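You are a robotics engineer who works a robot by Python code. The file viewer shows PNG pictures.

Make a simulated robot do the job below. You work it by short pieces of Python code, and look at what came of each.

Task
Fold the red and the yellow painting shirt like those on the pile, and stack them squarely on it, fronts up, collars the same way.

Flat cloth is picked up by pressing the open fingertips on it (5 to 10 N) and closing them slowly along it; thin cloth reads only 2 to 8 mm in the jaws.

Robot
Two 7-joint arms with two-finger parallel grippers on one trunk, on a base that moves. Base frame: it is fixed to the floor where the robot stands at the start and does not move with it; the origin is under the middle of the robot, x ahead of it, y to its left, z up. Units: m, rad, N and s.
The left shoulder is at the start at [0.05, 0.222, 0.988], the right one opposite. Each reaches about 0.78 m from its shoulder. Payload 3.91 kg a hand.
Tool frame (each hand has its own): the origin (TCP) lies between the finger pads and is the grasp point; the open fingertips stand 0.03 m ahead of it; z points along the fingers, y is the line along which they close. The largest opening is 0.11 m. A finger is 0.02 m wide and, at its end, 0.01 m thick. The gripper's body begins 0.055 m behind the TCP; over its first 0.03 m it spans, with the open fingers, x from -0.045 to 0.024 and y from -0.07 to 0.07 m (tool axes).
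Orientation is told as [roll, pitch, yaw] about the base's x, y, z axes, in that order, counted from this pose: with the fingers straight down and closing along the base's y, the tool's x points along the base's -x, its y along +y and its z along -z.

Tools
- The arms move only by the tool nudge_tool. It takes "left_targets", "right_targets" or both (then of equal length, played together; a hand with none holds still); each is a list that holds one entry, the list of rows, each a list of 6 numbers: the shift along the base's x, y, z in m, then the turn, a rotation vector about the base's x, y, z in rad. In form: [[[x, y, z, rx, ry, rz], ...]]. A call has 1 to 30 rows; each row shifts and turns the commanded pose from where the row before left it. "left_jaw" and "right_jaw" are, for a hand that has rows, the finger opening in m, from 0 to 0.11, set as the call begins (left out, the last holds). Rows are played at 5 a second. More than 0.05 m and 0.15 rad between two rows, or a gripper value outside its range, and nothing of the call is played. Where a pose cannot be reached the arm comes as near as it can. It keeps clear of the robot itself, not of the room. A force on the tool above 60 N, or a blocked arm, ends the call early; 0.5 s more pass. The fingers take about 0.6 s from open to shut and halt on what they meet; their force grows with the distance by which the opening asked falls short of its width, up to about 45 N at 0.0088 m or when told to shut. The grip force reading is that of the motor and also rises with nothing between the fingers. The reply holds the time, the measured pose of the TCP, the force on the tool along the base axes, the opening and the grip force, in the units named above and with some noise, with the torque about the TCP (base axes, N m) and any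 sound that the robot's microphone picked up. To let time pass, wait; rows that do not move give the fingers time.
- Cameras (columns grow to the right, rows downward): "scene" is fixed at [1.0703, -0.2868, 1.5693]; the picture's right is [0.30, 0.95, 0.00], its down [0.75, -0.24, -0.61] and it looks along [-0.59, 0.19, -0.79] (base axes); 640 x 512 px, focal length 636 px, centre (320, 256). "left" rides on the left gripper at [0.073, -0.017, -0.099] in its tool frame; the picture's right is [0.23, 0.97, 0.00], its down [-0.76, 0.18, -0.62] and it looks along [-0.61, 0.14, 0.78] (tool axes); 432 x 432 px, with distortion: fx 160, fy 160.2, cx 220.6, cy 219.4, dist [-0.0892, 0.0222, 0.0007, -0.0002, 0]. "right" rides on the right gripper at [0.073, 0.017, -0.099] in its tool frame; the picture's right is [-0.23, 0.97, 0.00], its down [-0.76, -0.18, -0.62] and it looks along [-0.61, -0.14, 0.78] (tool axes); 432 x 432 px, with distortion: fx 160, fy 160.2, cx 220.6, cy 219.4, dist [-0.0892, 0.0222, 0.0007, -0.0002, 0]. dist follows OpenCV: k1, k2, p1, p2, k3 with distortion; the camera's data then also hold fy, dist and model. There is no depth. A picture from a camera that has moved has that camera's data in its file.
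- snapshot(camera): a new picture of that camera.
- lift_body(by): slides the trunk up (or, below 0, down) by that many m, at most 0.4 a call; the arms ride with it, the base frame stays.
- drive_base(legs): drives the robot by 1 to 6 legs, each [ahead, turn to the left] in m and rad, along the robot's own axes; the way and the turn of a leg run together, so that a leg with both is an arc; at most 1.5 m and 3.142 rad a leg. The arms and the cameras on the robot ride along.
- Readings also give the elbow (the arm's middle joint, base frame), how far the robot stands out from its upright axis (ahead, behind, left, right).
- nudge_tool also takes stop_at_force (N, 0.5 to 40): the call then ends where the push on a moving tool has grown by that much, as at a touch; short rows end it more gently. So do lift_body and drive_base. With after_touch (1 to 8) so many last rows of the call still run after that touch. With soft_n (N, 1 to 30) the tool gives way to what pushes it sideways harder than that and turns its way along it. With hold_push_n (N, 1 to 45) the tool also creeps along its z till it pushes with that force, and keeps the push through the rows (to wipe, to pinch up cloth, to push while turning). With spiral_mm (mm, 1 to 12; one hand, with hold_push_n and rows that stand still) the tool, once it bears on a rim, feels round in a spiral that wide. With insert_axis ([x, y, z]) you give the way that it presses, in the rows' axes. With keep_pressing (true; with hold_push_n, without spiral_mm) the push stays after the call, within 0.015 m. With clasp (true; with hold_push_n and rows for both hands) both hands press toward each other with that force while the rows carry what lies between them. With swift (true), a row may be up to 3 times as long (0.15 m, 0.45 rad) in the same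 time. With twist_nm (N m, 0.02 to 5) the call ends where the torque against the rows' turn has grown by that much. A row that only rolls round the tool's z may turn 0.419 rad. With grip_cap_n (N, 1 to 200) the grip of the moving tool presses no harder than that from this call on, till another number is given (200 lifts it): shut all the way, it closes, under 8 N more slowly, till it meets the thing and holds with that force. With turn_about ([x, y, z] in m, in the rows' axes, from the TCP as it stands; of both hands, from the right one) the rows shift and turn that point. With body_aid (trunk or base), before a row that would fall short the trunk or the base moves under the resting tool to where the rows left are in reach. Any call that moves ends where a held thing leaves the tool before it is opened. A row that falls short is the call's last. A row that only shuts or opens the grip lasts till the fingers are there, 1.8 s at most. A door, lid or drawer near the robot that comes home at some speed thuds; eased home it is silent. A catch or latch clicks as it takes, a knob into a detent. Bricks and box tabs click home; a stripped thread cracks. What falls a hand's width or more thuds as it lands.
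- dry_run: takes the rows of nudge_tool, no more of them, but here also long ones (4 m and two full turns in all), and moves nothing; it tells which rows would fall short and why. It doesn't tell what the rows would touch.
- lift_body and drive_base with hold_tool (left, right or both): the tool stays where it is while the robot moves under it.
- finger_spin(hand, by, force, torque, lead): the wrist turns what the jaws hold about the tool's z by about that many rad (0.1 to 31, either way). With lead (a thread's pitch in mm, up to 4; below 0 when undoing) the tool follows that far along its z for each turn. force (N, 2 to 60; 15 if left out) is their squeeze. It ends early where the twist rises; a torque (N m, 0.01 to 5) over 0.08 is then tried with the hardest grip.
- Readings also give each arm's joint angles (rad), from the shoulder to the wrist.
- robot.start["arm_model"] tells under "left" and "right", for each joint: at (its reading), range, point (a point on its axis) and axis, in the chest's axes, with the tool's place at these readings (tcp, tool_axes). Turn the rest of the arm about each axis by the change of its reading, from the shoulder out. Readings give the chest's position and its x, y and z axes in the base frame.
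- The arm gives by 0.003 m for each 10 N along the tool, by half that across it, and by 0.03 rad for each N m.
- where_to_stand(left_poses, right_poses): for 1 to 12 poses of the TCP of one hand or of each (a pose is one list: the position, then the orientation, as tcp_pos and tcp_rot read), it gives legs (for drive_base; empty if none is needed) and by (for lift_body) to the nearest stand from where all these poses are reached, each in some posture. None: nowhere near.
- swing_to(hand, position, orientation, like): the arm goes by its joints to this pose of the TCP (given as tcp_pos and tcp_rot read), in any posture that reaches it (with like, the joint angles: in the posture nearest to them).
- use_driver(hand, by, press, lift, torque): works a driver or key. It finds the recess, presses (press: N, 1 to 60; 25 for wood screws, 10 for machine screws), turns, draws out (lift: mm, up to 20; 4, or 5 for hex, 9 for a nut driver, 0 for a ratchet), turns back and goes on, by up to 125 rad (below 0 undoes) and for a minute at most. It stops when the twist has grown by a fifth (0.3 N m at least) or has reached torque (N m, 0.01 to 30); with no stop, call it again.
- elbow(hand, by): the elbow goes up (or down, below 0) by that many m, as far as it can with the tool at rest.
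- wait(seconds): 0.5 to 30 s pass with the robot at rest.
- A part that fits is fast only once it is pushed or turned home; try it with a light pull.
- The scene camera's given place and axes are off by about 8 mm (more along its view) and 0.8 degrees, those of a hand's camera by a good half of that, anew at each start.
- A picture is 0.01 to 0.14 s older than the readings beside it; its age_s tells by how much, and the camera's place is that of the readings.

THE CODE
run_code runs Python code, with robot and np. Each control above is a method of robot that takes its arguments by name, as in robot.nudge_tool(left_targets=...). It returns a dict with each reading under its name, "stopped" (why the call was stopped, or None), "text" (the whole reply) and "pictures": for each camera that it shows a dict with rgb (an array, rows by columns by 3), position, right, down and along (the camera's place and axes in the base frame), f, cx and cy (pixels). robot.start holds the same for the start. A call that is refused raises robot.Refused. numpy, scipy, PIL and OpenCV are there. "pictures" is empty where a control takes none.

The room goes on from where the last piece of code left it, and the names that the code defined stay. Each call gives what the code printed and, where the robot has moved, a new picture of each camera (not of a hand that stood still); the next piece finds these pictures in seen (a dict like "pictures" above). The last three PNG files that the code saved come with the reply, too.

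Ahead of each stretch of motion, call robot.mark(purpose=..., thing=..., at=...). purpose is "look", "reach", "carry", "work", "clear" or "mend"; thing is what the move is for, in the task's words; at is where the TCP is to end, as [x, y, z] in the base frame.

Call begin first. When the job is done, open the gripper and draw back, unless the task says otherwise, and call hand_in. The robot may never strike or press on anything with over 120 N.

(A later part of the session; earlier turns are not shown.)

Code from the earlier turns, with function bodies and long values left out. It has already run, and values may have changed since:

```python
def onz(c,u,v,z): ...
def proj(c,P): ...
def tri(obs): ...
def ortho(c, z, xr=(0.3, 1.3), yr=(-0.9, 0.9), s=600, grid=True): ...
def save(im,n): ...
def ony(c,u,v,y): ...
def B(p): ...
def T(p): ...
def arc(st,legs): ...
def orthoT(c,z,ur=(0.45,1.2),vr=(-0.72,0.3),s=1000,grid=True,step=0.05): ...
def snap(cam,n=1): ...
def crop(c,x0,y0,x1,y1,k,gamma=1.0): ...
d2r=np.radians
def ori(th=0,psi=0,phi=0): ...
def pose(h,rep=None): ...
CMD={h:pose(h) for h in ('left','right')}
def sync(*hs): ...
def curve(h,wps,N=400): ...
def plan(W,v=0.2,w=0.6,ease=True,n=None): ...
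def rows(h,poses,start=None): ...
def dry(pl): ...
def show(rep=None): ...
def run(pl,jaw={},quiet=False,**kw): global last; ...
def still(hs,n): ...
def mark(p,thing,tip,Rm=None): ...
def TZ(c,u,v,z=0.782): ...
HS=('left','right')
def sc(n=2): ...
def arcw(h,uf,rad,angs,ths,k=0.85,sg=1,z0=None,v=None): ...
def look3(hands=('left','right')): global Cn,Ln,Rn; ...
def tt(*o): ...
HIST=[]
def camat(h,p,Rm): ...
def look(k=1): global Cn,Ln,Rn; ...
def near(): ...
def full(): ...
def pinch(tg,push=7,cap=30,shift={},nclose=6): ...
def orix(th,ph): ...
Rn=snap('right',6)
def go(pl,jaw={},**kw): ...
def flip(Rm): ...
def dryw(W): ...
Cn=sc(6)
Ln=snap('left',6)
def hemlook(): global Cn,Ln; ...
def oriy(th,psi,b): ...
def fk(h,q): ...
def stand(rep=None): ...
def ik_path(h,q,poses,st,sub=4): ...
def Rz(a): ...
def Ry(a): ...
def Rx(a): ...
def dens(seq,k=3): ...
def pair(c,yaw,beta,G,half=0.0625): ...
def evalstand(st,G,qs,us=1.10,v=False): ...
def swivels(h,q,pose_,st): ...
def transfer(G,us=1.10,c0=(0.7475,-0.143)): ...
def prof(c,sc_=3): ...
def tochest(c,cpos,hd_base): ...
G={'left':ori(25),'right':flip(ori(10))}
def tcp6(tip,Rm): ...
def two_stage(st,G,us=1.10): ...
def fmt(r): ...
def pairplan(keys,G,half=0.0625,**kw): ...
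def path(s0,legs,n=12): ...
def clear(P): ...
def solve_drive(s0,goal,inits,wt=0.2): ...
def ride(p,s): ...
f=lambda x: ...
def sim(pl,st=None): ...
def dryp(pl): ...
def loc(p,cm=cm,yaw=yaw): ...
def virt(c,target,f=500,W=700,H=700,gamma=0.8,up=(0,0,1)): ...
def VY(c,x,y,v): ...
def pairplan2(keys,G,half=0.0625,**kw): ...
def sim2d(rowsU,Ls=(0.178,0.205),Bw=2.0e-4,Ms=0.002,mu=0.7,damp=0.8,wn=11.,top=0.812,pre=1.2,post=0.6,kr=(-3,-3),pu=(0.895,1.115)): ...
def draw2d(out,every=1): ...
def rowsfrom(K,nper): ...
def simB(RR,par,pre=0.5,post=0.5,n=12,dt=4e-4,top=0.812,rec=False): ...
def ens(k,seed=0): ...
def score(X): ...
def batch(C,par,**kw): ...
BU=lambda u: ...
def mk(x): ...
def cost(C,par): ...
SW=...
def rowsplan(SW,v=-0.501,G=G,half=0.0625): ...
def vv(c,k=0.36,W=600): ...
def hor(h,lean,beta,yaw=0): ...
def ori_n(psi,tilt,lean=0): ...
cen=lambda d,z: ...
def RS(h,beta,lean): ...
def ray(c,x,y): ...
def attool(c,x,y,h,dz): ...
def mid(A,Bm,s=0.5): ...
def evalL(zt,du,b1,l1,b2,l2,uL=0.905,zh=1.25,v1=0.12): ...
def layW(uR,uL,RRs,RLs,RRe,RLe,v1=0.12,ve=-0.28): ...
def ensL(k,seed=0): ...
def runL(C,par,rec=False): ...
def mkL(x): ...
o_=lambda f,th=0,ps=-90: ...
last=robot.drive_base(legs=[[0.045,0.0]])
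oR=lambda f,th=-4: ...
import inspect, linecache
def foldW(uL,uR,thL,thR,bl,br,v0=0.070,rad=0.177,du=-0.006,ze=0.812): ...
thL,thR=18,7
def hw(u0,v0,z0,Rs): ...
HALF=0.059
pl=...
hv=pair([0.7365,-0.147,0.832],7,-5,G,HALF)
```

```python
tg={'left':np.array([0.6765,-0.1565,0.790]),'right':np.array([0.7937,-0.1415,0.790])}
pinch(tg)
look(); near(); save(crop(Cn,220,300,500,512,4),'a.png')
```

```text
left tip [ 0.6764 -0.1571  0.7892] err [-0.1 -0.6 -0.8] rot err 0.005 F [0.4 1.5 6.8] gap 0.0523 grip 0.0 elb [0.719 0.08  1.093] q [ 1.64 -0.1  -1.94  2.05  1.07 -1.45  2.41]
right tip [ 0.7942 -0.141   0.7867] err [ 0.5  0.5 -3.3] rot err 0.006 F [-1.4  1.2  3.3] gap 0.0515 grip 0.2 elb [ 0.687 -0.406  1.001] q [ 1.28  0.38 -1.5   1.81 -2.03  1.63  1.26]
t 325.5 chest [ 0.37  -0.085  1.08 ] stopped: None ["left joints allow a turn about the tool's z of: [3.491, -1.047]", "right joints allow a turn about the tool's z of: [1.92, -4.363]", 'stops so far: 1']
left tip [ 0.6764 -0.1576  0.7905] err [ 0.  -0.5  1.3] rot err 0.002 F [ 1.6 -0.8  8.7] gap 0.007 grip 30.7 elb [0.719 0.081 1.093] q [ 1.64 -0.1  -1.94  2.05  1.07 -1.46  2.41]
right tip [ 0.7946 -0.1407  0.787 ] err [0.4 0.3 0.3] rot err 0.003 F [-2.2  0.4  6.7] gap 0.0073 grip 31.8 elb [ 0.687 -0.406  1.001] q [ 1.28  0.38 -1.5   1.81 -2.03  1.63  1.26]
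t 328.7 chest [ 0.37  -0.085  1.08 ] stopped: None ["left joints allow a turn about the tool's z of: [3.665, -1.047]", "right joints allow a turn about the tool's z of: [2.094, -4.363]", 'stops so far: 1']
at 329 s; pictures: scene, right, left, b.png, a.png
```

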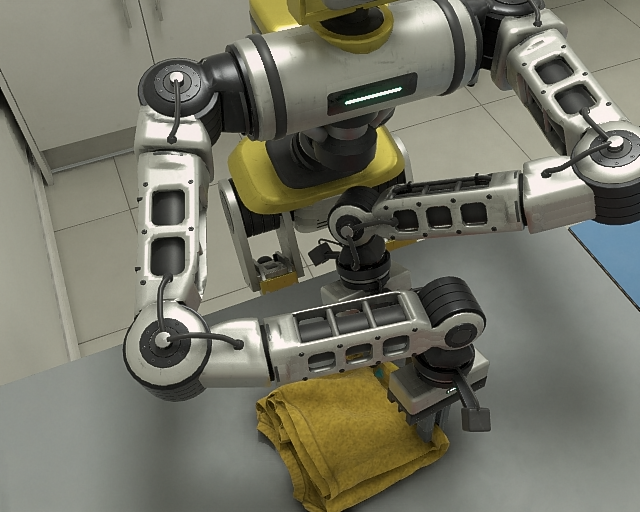

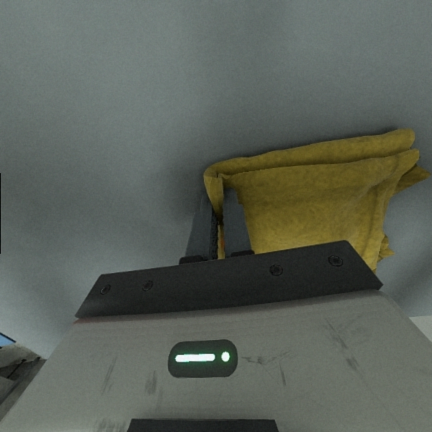

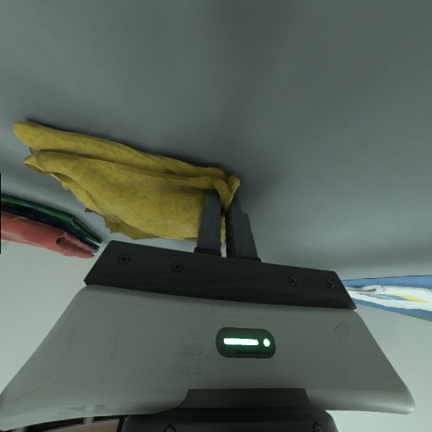

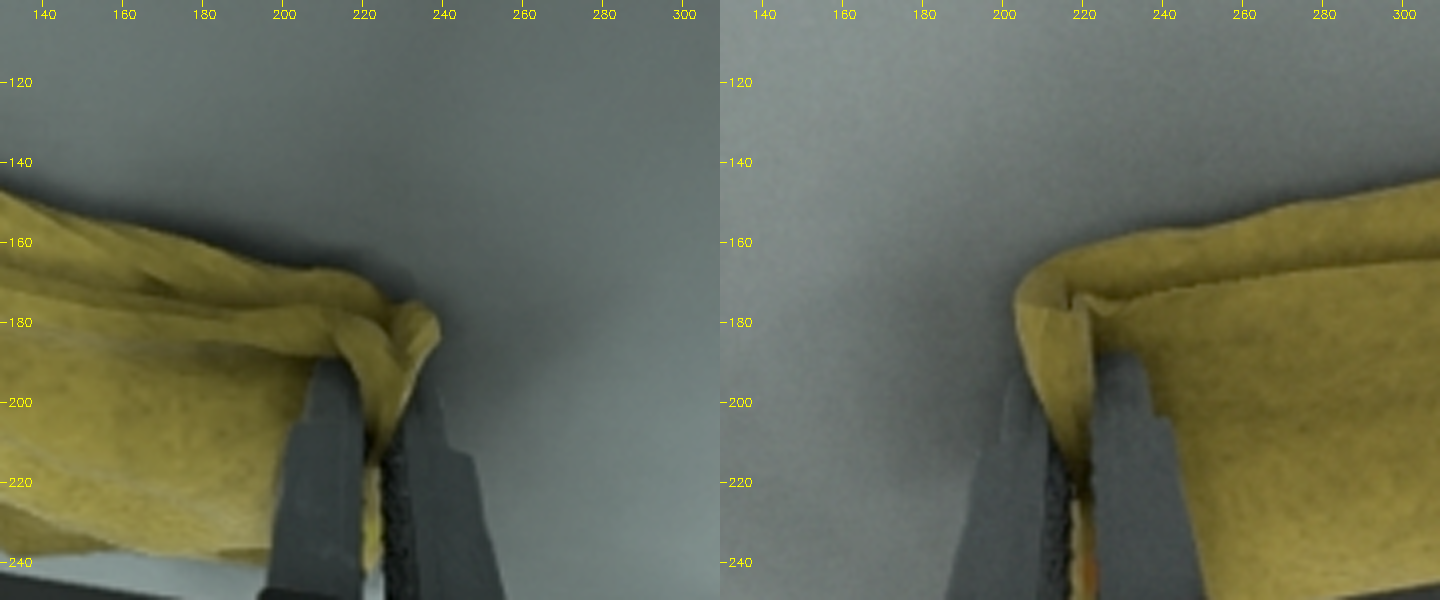

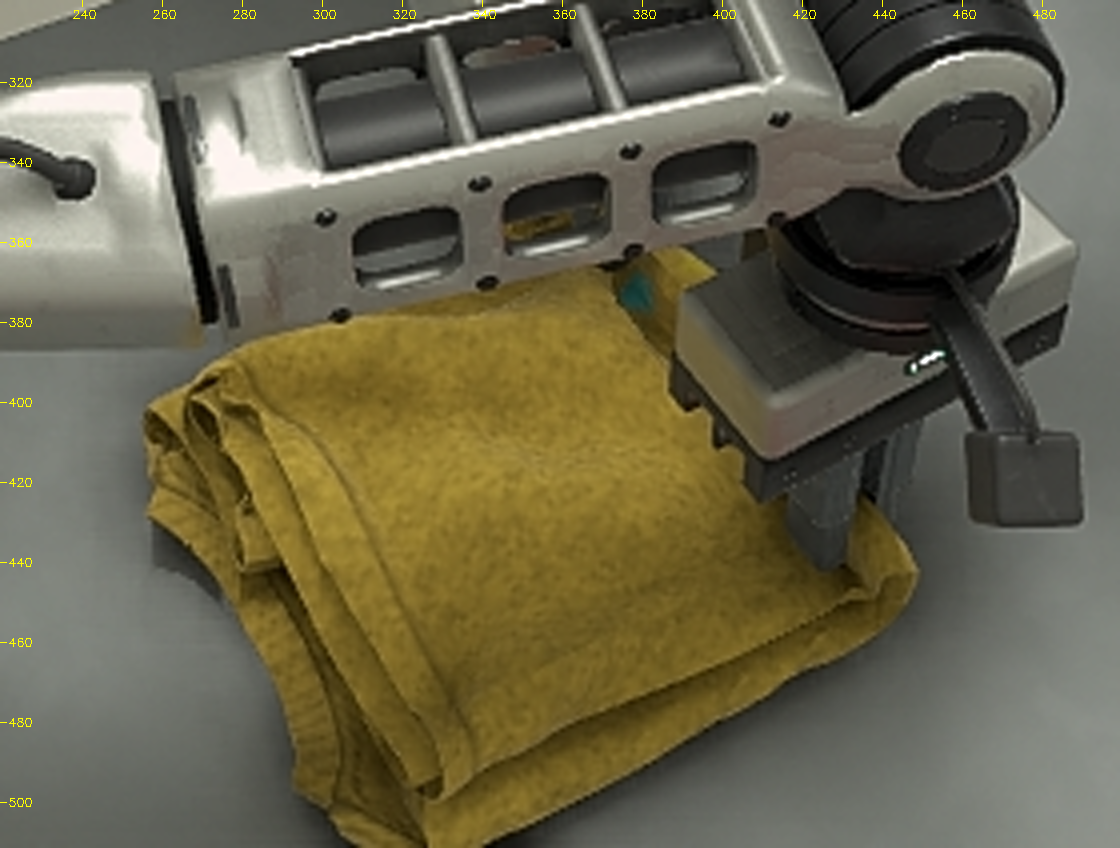

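```python
HALF=0.0597
keys=[([0.739,-0.157,0.83],7.5,-5),([0.757,-0.187,0.93],3,-2),([0.80,-0.21,1.10],-12,3)]
pl=pairplan(keys,G,HALF,v=0.14,w=0.5); o=sim(pl)
mark('carry','yellow painting shirt',*pl['left'][-1])
go(pl); sync()
look(); near(); save(crop(Cn,100,100,500,512,3),'a.png')
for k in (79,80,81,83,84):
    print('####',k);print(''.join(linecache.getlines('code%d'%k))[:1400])
```

```text
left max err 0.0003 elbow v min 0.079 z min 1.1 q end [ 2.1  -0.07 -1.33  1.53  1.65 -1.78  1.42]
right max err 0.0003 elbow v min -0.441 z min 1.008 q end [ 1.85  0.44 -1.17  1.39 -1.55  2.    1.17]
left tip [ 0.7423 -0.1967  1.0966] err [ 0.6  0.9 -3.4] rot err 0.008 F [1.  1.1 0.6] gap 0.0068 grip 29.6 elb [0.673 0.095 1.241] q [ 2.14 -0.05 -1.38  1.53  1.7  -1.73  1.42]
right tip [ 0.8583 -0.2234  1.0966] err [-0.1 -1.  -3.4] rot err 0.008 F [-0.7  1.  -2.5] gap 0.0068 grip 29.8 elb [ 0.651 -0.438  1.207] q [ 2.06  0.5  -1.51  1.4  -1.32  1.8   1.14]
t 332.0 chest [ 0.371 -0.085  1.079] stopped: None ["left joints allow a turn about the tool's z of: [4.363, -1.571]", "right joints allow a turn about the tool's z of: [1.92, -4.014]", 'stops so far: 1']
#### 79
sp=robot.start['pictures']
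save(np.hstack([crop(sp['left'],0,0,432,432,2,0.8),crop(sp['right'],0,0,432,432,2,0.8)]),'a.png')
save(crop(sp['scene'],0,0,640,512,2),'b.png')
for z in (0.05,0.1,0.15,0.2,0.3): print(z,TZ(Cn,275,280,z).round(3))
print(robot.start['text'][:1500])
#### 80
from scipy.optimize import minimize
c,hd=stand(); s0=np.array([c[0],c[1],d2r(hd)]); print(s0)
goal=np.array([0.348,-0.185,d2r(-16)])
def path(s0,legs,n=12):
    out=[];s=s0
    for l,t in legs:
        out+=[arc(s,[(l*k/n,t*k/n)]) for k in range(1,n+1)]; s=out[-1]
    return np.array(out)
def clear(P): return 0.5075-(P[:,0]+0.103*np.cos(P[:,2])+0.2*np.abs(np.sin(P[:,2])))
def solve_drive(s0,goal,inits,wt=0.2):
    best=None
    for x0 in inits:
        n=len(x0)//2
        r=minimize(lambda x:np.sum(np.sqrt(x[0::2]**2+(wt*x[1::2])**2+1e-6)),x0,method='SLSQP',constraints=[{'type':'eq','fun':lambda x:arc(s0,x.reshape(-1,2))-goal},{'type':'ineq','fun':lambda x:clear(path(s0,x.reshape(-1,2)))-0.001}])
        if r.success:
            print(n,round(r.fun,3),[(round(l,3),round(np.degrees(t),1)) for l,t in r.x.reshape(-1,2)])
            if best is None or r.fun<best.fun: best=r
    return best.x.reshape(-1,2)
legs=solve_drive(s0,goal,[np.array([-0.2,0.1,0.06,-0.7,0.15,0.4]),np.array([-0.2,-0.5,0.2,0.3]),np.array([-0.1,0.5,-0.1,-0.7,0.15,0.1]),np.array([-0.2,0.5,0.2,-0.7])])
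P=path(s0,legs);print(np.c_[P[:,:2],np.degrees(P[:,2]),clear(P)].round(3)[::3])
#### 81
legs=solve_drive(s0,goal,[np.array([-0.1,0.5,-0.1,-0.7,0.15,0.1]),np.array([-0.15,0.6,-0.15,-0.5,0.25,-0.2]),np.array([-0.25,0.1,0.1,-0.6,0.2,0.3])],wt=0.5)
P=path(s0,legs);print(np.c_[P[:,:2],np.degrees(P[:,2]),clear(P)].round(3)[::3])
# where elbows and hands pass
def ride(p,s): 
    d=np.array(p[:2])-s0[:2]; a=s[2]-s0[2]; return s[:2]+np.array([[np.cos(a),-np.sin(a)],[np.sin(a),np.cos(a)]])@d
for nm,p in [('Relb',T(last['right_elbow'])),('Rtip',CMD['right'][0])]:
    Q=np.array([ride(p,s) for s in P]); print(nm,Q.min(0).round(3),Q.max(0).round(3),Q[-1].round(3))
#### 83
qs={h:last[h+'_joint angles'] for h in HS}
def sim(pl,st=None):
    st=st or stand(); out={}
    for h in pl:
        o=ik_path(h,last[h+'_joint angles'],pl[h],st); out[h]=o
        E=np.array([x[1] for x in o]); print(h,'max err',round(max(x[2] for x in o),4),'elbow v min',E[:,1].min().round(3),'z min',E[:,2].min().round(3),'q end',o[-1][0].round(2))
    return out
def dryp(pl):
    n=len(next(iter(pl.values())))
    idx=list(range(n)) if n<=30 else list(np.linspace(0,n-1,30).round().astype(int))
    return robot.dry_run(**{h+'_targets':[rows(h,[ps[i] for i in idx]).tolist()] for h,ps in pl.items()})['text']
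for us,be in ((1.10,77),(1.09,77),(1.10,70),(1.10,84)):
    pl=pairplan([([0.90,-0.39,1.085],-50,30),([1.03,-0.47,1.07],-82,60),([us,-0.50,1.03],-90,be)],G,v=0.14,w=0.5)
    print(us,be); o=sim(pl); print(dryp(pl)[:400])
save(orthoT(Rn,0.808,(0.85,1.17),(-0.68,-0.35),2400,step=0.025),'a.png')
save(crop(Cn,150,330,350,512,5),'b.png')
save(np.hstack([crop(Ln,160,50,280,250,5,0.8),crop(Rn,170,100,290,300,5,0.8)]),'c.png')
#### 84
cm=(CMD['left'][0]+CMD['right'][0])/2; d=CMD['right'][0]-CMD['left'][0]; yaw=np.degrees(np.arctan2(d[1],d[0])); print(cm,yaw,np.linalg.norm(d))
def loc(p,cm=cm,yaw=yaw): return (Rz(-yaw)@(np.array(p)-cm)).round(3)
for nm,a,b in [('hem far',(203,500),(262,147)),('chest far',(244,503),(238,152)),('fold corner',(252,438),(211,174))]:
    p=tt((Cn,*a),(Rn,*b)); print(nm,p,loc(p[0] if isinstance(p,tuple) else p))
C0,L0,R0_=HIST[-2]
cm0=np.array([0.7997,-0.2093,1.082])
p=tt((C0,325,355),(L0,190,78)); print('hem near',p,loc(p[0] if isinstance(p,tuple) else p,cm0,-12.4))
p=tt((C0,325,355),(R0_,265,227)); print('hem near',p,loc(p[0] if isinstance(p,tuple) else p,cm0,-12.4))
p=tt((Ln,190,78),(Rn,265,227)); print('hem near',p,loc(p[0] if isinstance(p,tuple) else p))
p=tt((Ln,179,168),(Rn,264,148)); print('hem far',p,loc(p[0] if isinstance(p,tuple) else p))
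at 332 s; pictures: scene, right, left, b.png, a.png
```

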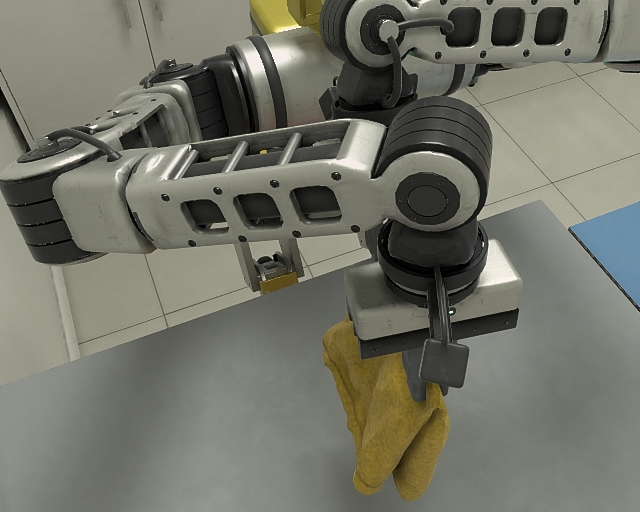

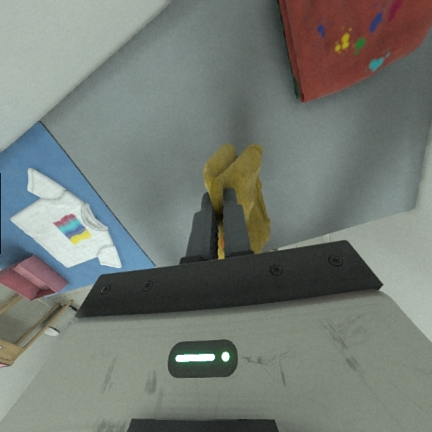

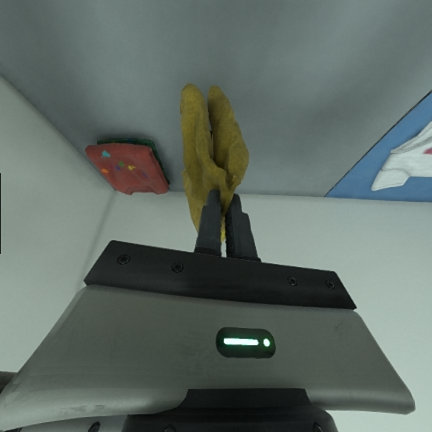

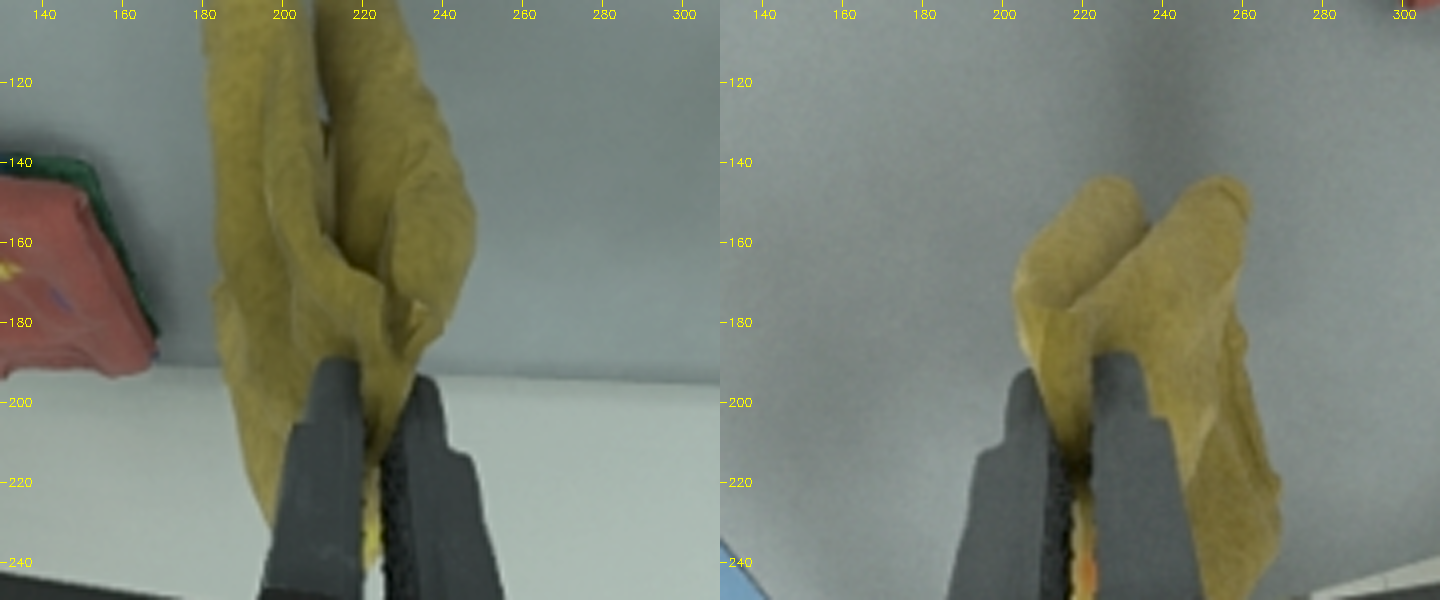

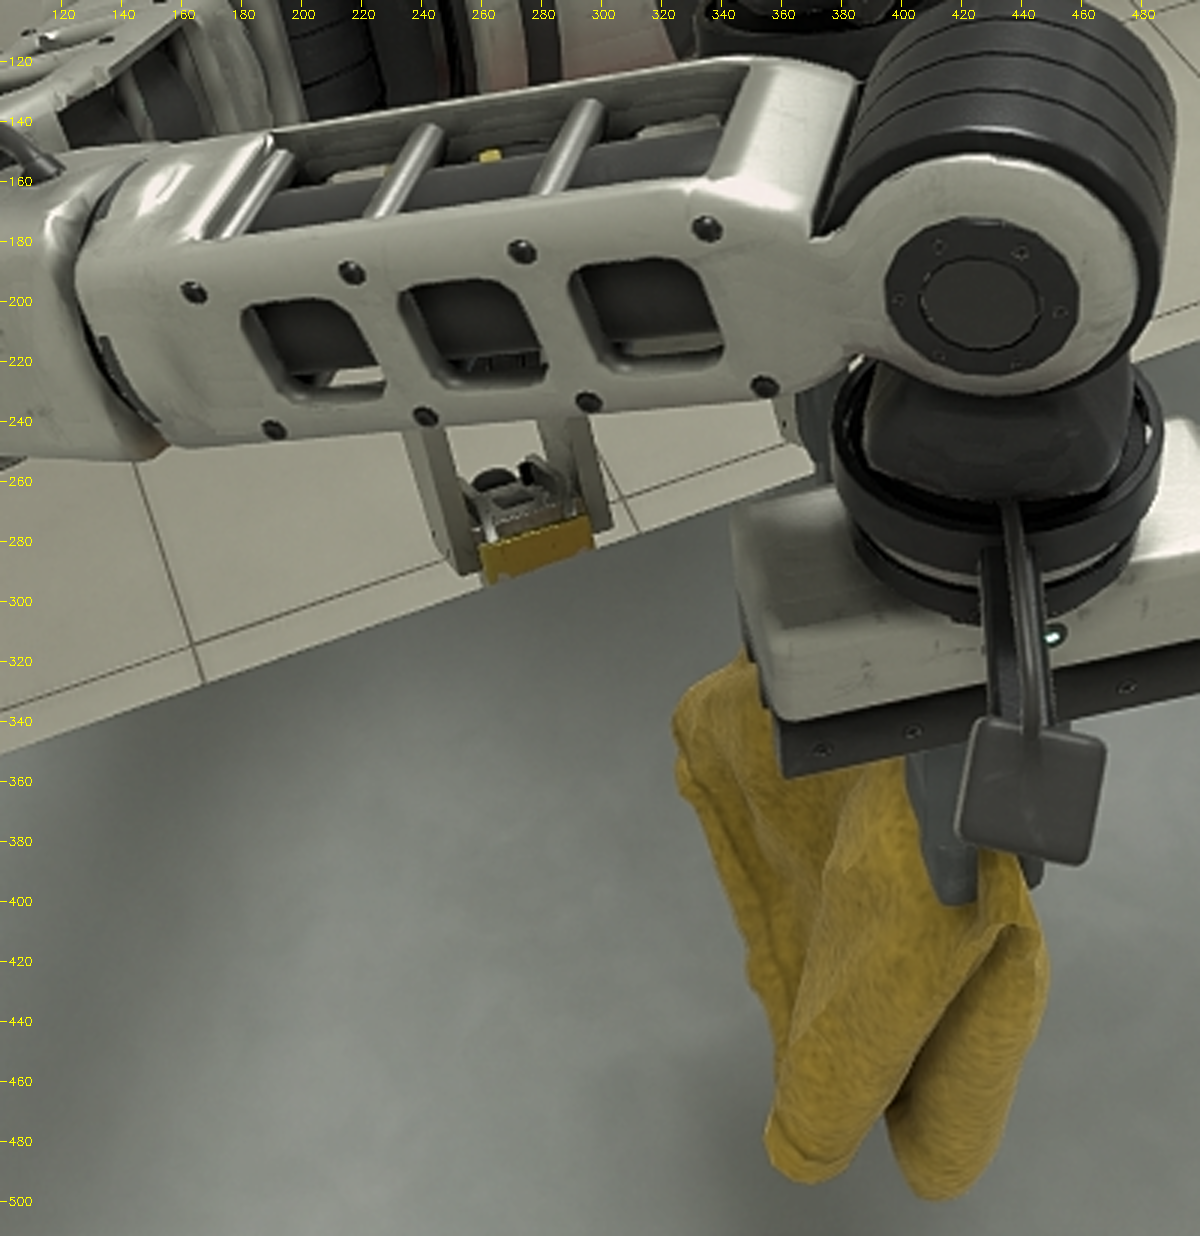

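```python
c,hd=stand(); s0=np.array([c[0],c[1],d2r(hd)]); print(s0,hd)
DZ=0.027
SWy=[(u,z+DZ,a,b) for u,z,a,b in SW]
tail=[(0.930,0.835+DZ,24,21),(0.913,0.823+DZ,20,17),(0.87,0.837+DZ,5,3)]
def evalst(u0,v0,h0,zt=c[2]):
    s1=np.array([u0,v0,d2r(h0)]); a=h0-hd
    out=[]
    ks=[pair([0.90,-0.42,1.095],-58,14,G,HALF),pair([0.93,-0.501,1.05+DZ],-90,23,G,HALF)]
    rp=rowsplan(SWy+tail,half=HALF)
    for h in HS:
        pe=ride(CMD[h][0],s1); st_=(np.array([pe[0],pe[1],CMD[h][0][2]]),Rz(a)@CMD[h][1])
        oo=ik_path(h,last[h+'_joint angles'],dens([st_]+[k[h] for k in ks]+rp[h]),(np.array([u0,v0,zt]),h0))
        Q=np.array([x[0] for x in oo])
        out+=[round(float(max(x[2] for x in oo)),4),round(float(Q[:,3].min()),2)]
    return out,round(float(min(x[1][1] for x in oo)),3),round(float(clear(s1[None])[0]),3)
for st in [(0.348,-0.178,-13),(0.348,-0.185,-16),(0.355,-0.17,-14),(0.355,-0.16,-15),(0.35,-0.15,-17),(0.345,-0.14,-18),(0.34,-0.13,-20),(0.36,-0.18,-12),(0.365,-0.19,-11)]:
    print(st,evalst(*st))
```

```text
[ 0.37076499 -0.08540023 -0.02305776] -1.3211121701681925
(0.348, -0.178, -13) ([0.0003, 0.4, 0.0003, 0.61], -0.598, 0.014)
(0.348, -0.185, -16) ([0.0003, 0.67, 0.0003, 0.43], -0.598, 0.005)
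(0.355, -0.17, -14) ([0.0003, 0.48, 0.0003, 0.64], -0.594, 0.004)
(0.355, -0.16, -15) ([0.0003, 0.41, 0.0003, 0.57], -0.583, 0.001)
(0.35, -0.15, -17) ([0.0003, 0.33, 0.0002, 0.22], -0.566, 0.001)
(0.345, -0.14, -18) ([0.0092, 0.1, 0.0326, 0.06], -0.559, 0.003)
(0.34, -0.13, -20) ([0.0064, 0.06, 0.0215, 0.14], -0.554, 0.002)
(0.36, -0.18, -12) ([0.0003, 0.53, 0.0003, 0.79], -0.612, 0.005)
(0.365, -0.19, -11) ([0.0003, 0.63, 0.0003, 0.88], -0.626, 0.003)
at 332 s; pictures: none, as the robot has not moved
```

```python
goal=np.array([0.349,-0.184,d2r(-16.5)])
for wt in (0.3,0.5):
    legs=solve_drive(s0,goal,[np.array([-0.14,0.55,-0.11,-0.75,0.22,-0.02]),np.array([-0.15,0.6,-0.15,-0.5,0.25,-0.2]),np.array([-0.25,0.1,0.1,-0.6,0.2,0.3]),np.array([-0.25,0.0,0.25,-0.3]),np.array([-0.25,0.3,0.25,-0.6])],wt=wt)
from scipy.optimize import fsolve
for l1,t1,l2 in ((-0.14,30,-0.11),(-0.15,25,-0.12),(-0.16,20,-0.12),(-0.13,26,-0.14)):
    f=lambda x:arc(s0,[(l1,d2r(t1)),(l2,x[0]),(x[1],x[2])])-goal
    x=fsolve(f,[-0.6,0.2,-0.1]); lg=[[l1,float(d2r(t1))],[l2,float(x[0])],[float(x[1]),float(x[2])]]
    P=path(s0,lg);print([(round(l,3),round(np.degrees(t),1)) for l,t in lg],clear(P).min().round(4),'umin',P[:,0].min().round(3))
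    for nm,p in [('Relb',T(last['right_elbow'])),('Rtip',CMD['right'][0]),('Ltip',CMD['left'][0])]:
        Q=np.array([ride(p,s) for s in P]); print('  ',nm,Q.min(0).round(3),Q.max(0).round(3),Q[-1].round(3))
```

```text
3 0.651 [(np.float64(-0.195), np.float64(18.6)), (np.float64(-0.033), np.float64(-40.4)), (np.float64(0.216), np.float64(6.7))]
3 0.651 [(np.float64(-0.195), np.float64(18.6)), (np.float64(-0.033), np.float64(-40.5)), (np.float64(0.216), np.float64(6.7))]
3 0.651 [(np.float64(-0.195), np.float64(18.6)), (np.float64(-0.033), np.float64(-40.5)), (np.float64(0.216), np.float64(6.7))]
2 1.468 [(np.float64(-0.619), np.float64(75.3)), (np.float64(0.56), np.float64(-90.5))]
2 1.468 [(np.float64(-0.619), np.float64(75.3)), (np.float64(0.56), np.float64(-90.5))]
3 0.792 [(np.float64(-0.253), np.float64(9.1)), (np.float64(-0.016), np.float64(-30.0)), (np.float64(0.261), np.float64(5.6))]
3 0.792 [(np.float64(-0.253), np.float64(9.1)), (np.float64(-0.016), np.float64(-30.0)), (np.float64(0.261), np.float64(5.6))]
3 0.792 [(np.float64(-0.253), np.float64(9.1)), (np.float64(-0.016), np.float64(-30.0)), (np.float64(0.261), np.float64(5.6))]
2 1.527 [(np.float64(-0.763), np.float64(-0.9)), (np.float64(0.753), np.float64(-14.2))]
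2 1.527 [(np.float64(-0.763), np.float64(-0.9)), (np.float64(0.753), np.float64(-14.2))]
[(-0.14, np.float64(30.0)), (-0.11, np.float64(-35.6)), (0.224, np.float64(-9.5))] 0.0029 umin 0.13
   Relb [ 0.375 -0.598] [ 0.664 -0.283] [ 0.528 -0.598]
   Rtip [ 0.602 -0.445] [0.852 0.006] [ 0.783 -0.445]
   Ltip [ 0.489 -0.389] [ 0.735 -0.029] [ 0.678 -0.389]
[(-0.15, np.float64(25.0)), (-0.12, np.float64(-32.6)), (0.248, np.float64(-7.5))] 0.0029 umin 0.107
   Relb [ 0.339 -0.598] [ 0.651 -0.315] [ 0.528 -0.598]
   Rtip [ 0.572 -0.445] [ 0.851 -0.033] [ 0.783 -0.445]
   Ltip [ 0.461 -0.389] [ 0.734 -0.058] [ 0.678 -0.389]
[(-0.16, np.float64(20.0)), (-0.12, np.float64(-33.1)), (0.263, np.float64(-2.1))] 0.0029 umin 0.095
   Relb [ 0.289 -0.598] [ 0.648 -0.345] [ 0.528 -0.598]
   Rtip [ 0.539 -0.445] [ 0.849 -0.072] [ 0.783 -0.445]
   Ltip [ 0.432 -0.389] [ 0.732 -0.087] [ 0.678 -0.389]
[(-0.13, np.float64(26.0)), (-0.14, np.float64(-32.8)), (0.247, np.float64(-8.4))] 0.0029 umin 0.108
   Relb [ 0.345 -0.598] [ 0.659 -0.305] [ 0.528 -0.598]
   Rtip [ 0.576 -0.445] [ 0.852 -0.022] [ 0.783 -0.445]
   Ltip [ 0.464 -0.389] [ 0.735 -0.049] [ 0.678 -0.389]
at 332 s; pictures: none, as the robot has not moved
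```

```python
mark('carry','yellow painting shirt',*pair([0.93,-0.501,1.077],-90,23,G,HALF)['left'])
last=robot.drive_base(legs=[[-0.14,float(d2r(30))],[-0.11,float(d2r(-37))]]); sync(); print(last['stopped'])
c,hd=stand(); s0=np.array([c[0],c[1],d2r(hd)]); print(c,hd)
for he in (-12,-13,-14,-15,-16):
    t=d2r(he)-s0[2]
    ug=min(0.352,0.5075-0.103*np.cos(d2r(he))-0.2*abs(np.sin(d2r(he)))-0.006)
    l=fsolve(lambda l:arc(s0,[(l[0],t)])[0]-ug,[0.22])[0]; e=arc(s0,[(l,t)])
    print(he,round(l,3),round(np.degrees(t),1),e.round(3),'elbow',ride(T(last['right_elbow']),e).round(3),evalst(e[0],e[1],he))
```

```text
None
[ 0.13231164 -0.13567992  1.0788    ] -8.619978003206537
-12 0.223 -3.4 [ 0.352 -0.176 -0.209] elbow [ 0.563 -0.574] ([0.0003, 0.33, 0.0003, 0.7], -0.603, 0.013)
-13 0.224 -4.4 [ 0.352 -0.178 -0.227] elbow [ 0.556 -0.58 ] ([0.0003, 0.46, 0.0003, 0.66], -0.601, 0.01)
-14 0.224 -5.4 [ 0.352 -0.18  -0.244] elbow [ 0.549 -0.585] ([0.0003, 0.55, 0.0003, 0.62], -0.599, 0.007)
-15 0.223 -6.4 [ 0.35  -0.181 -0.262] elbow [ 0.54 -0.59] ([0.0003, 0.61, 0.0003, 0.54], -0.595, 0.006)
-16 0.22 -7.4 [ 0.347 -0.183 -0.279] elbow [ 0.53  -0.595] ([0.0003, 0.64, 0.0003, 0.42], -0.595, 0.006)
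at 336 s; pictures: scene, right, left
```

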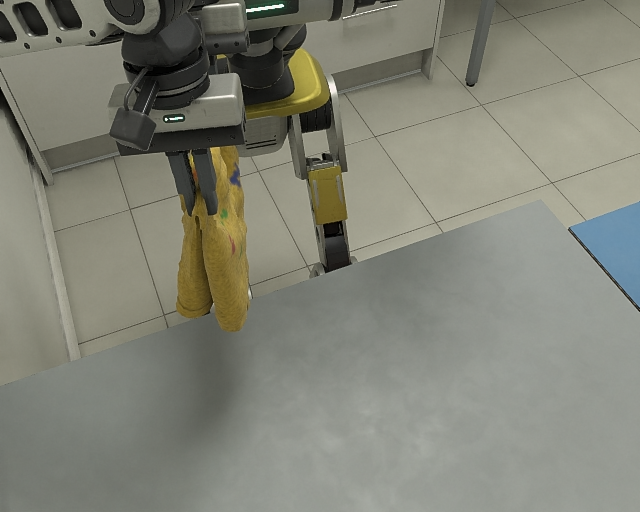

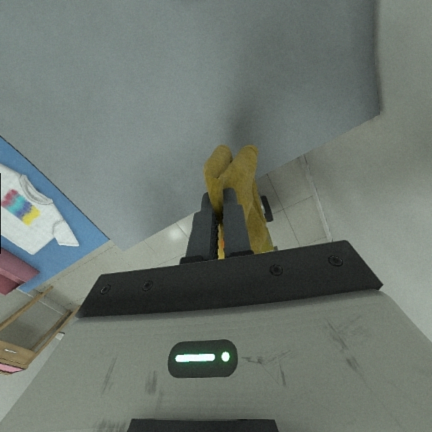

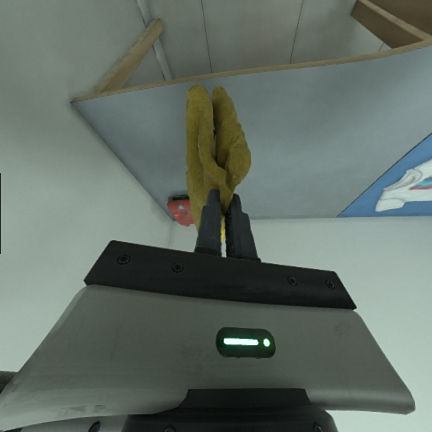

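```python
last=robot.drive_base(legs=[[0.222,float(d2r(-5.8))]]); sync(); show(); print(stand())
look(); save(np.hstack([crop(Ln,0,0,432,432,2,0.8),crop(Rn,0,0,432,432,2,0.8)]),'a.png')
save(crop(Cn,100,250,400,512,4,0.8),'b.png')
```

```text
left tip [ 0.682  -0.373   1.0963] err [0. 0. 0.] rot err 0.0 F [ 1.  -0.1  1.4] gap 0.0068 grip 28.6 elb [ 0.681 -0.074  1.24 ] q [ 2.13 -0.06 -1.38  1.53  1.7  -1.74  1.42]
right tip [ 0.7887 -0.4243  1.0961] err [0. 0. 0.] rot err 0.0 F [-1.1  0.4 -1.1] gap 0.0065 grip 29.5 elb [ 0.539 -0.587  1.207] q [ 2.06  0.5  -1.51  1.4  -1.32  1.8   1.14]
t 339.9 chest [ 0.346 -0.179  1.079] stopped: None ['stops so far: 1']
(array([ 0.34552043, -0.17942763,  1.0788    ]), np.float64(-14.534619553525808))
at 341 s; pictures: scene, right, left, a.png, b.png
```

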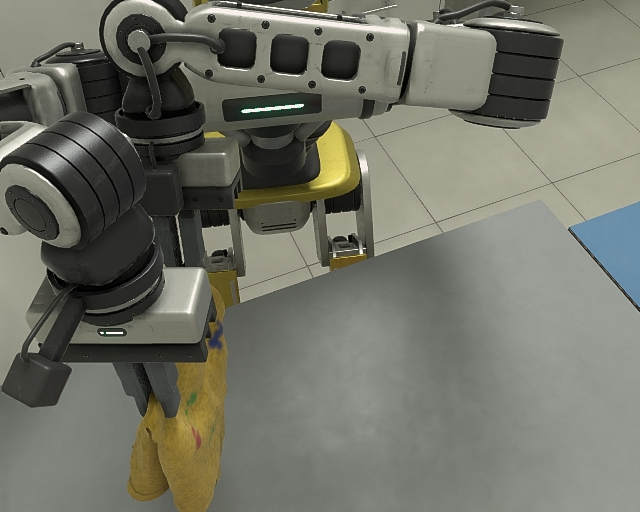

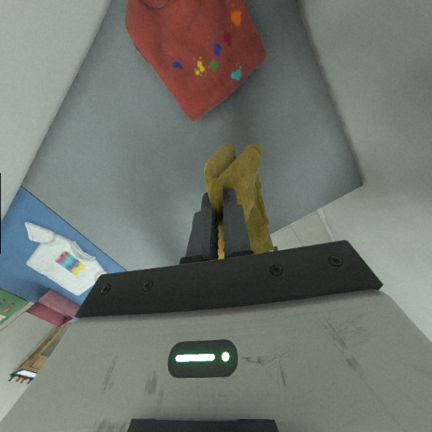

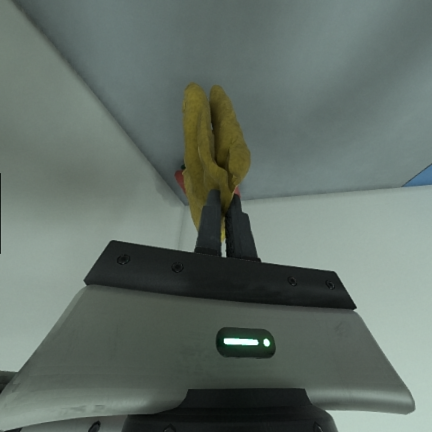

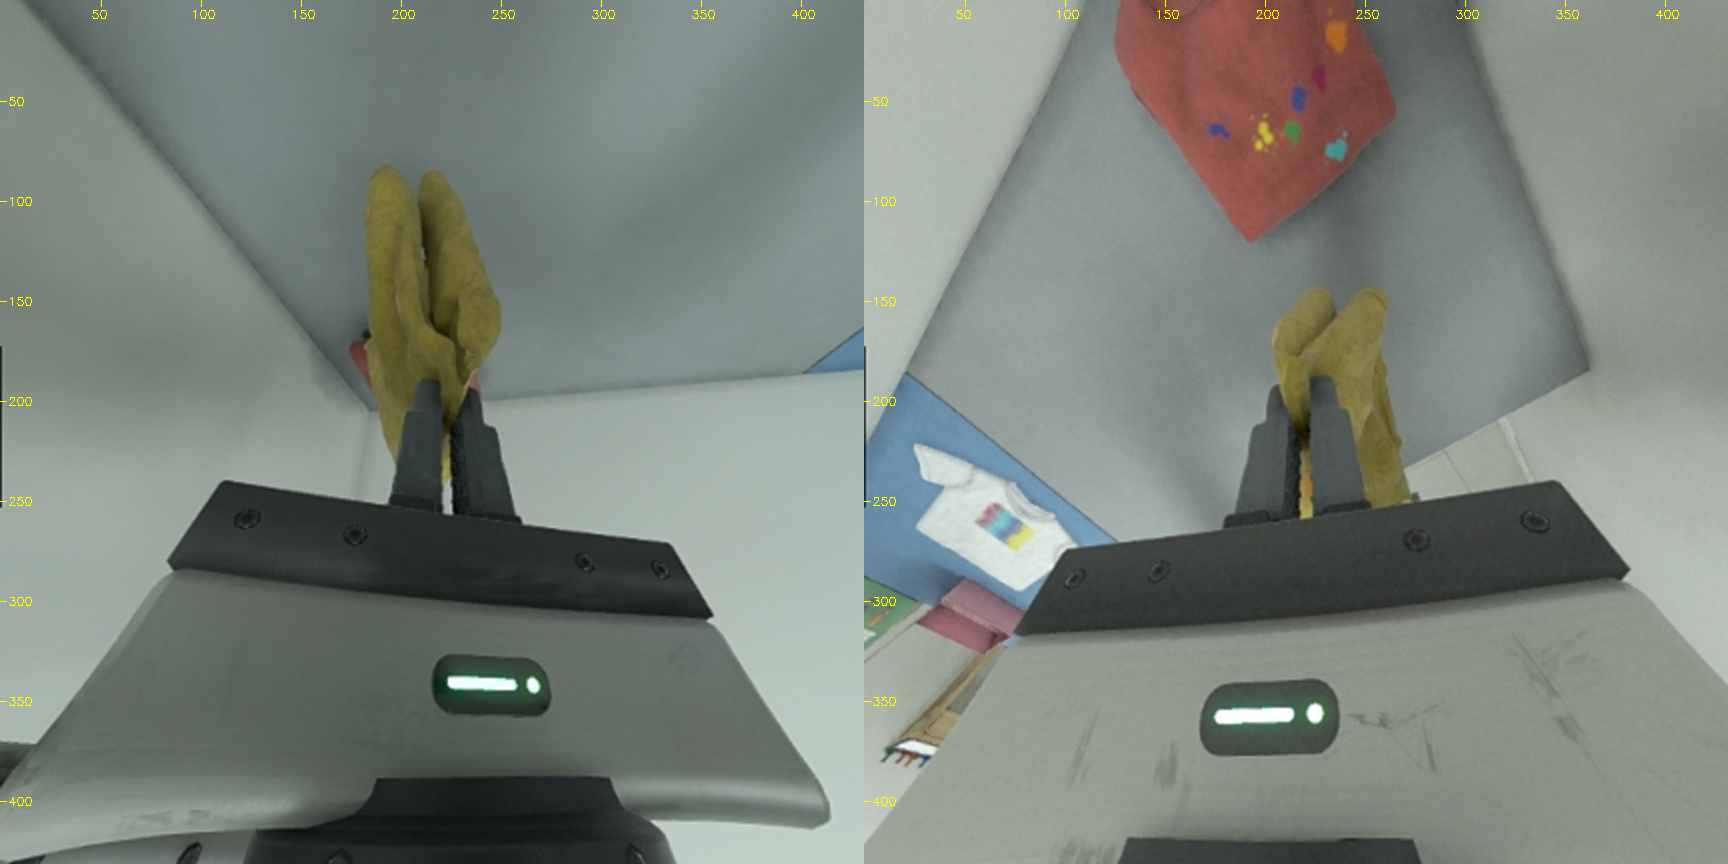

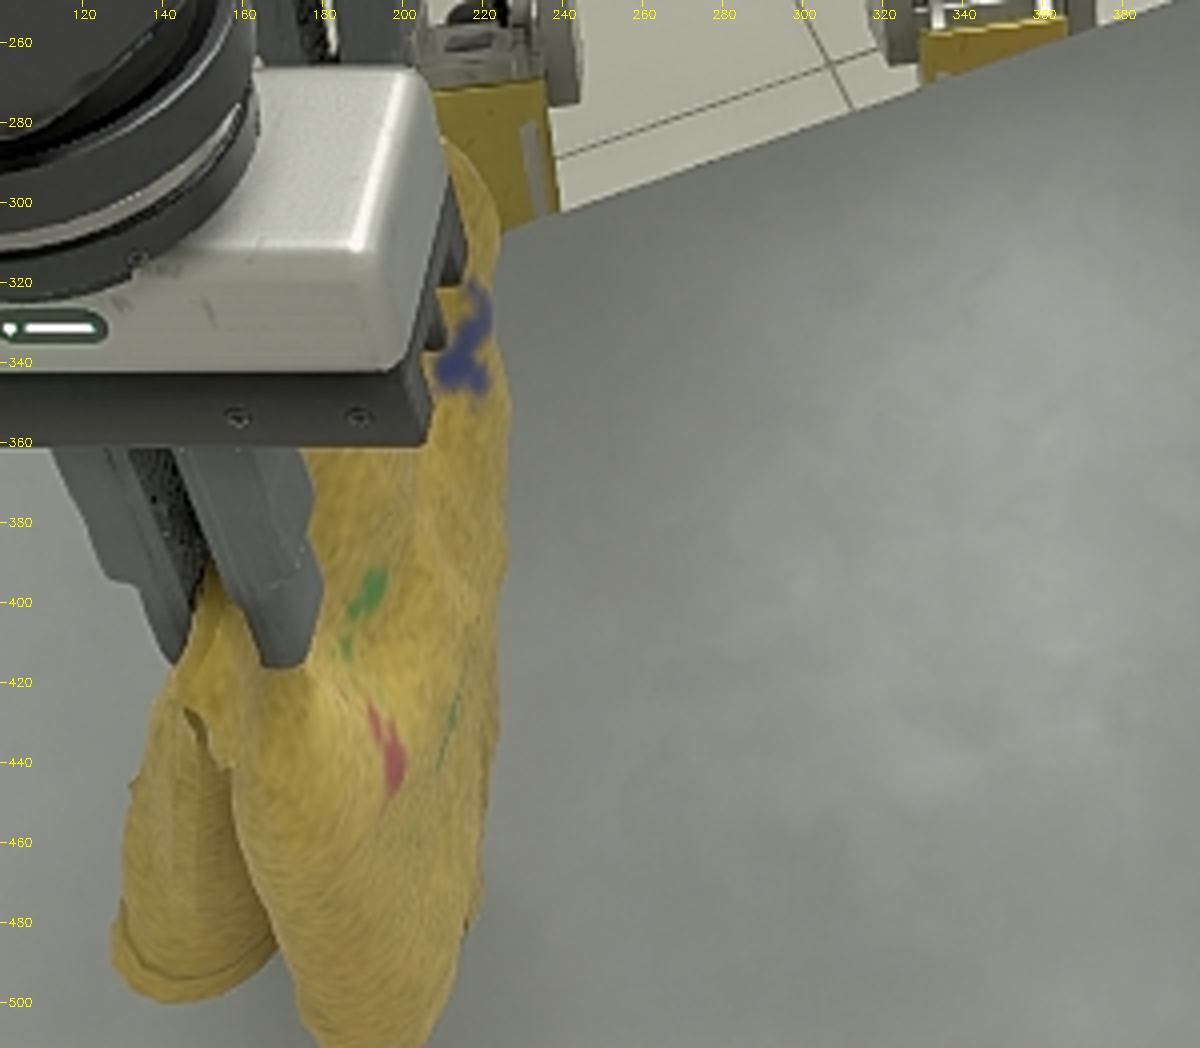

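```python
print(len(HIST))
Ca,La,Ra=HIST[-2]
save(np.hstack([crop(Ra,270,0,432,120,5,0.8),crop(Rn,120,0,282,120,5,0.8)]),'a.png')
save(np.hstack([orthoT(c_,0.843,(0.85,1.17),(-0.66,-0.35),2400,step=0.025) for c_ in (Ra,Rn)]),'b.png')
save(crop(La,70,120,190,210,8,0.8),'c.png')
```

```text
73
at 341 s; pictures: a.png, b.png, c.png
```

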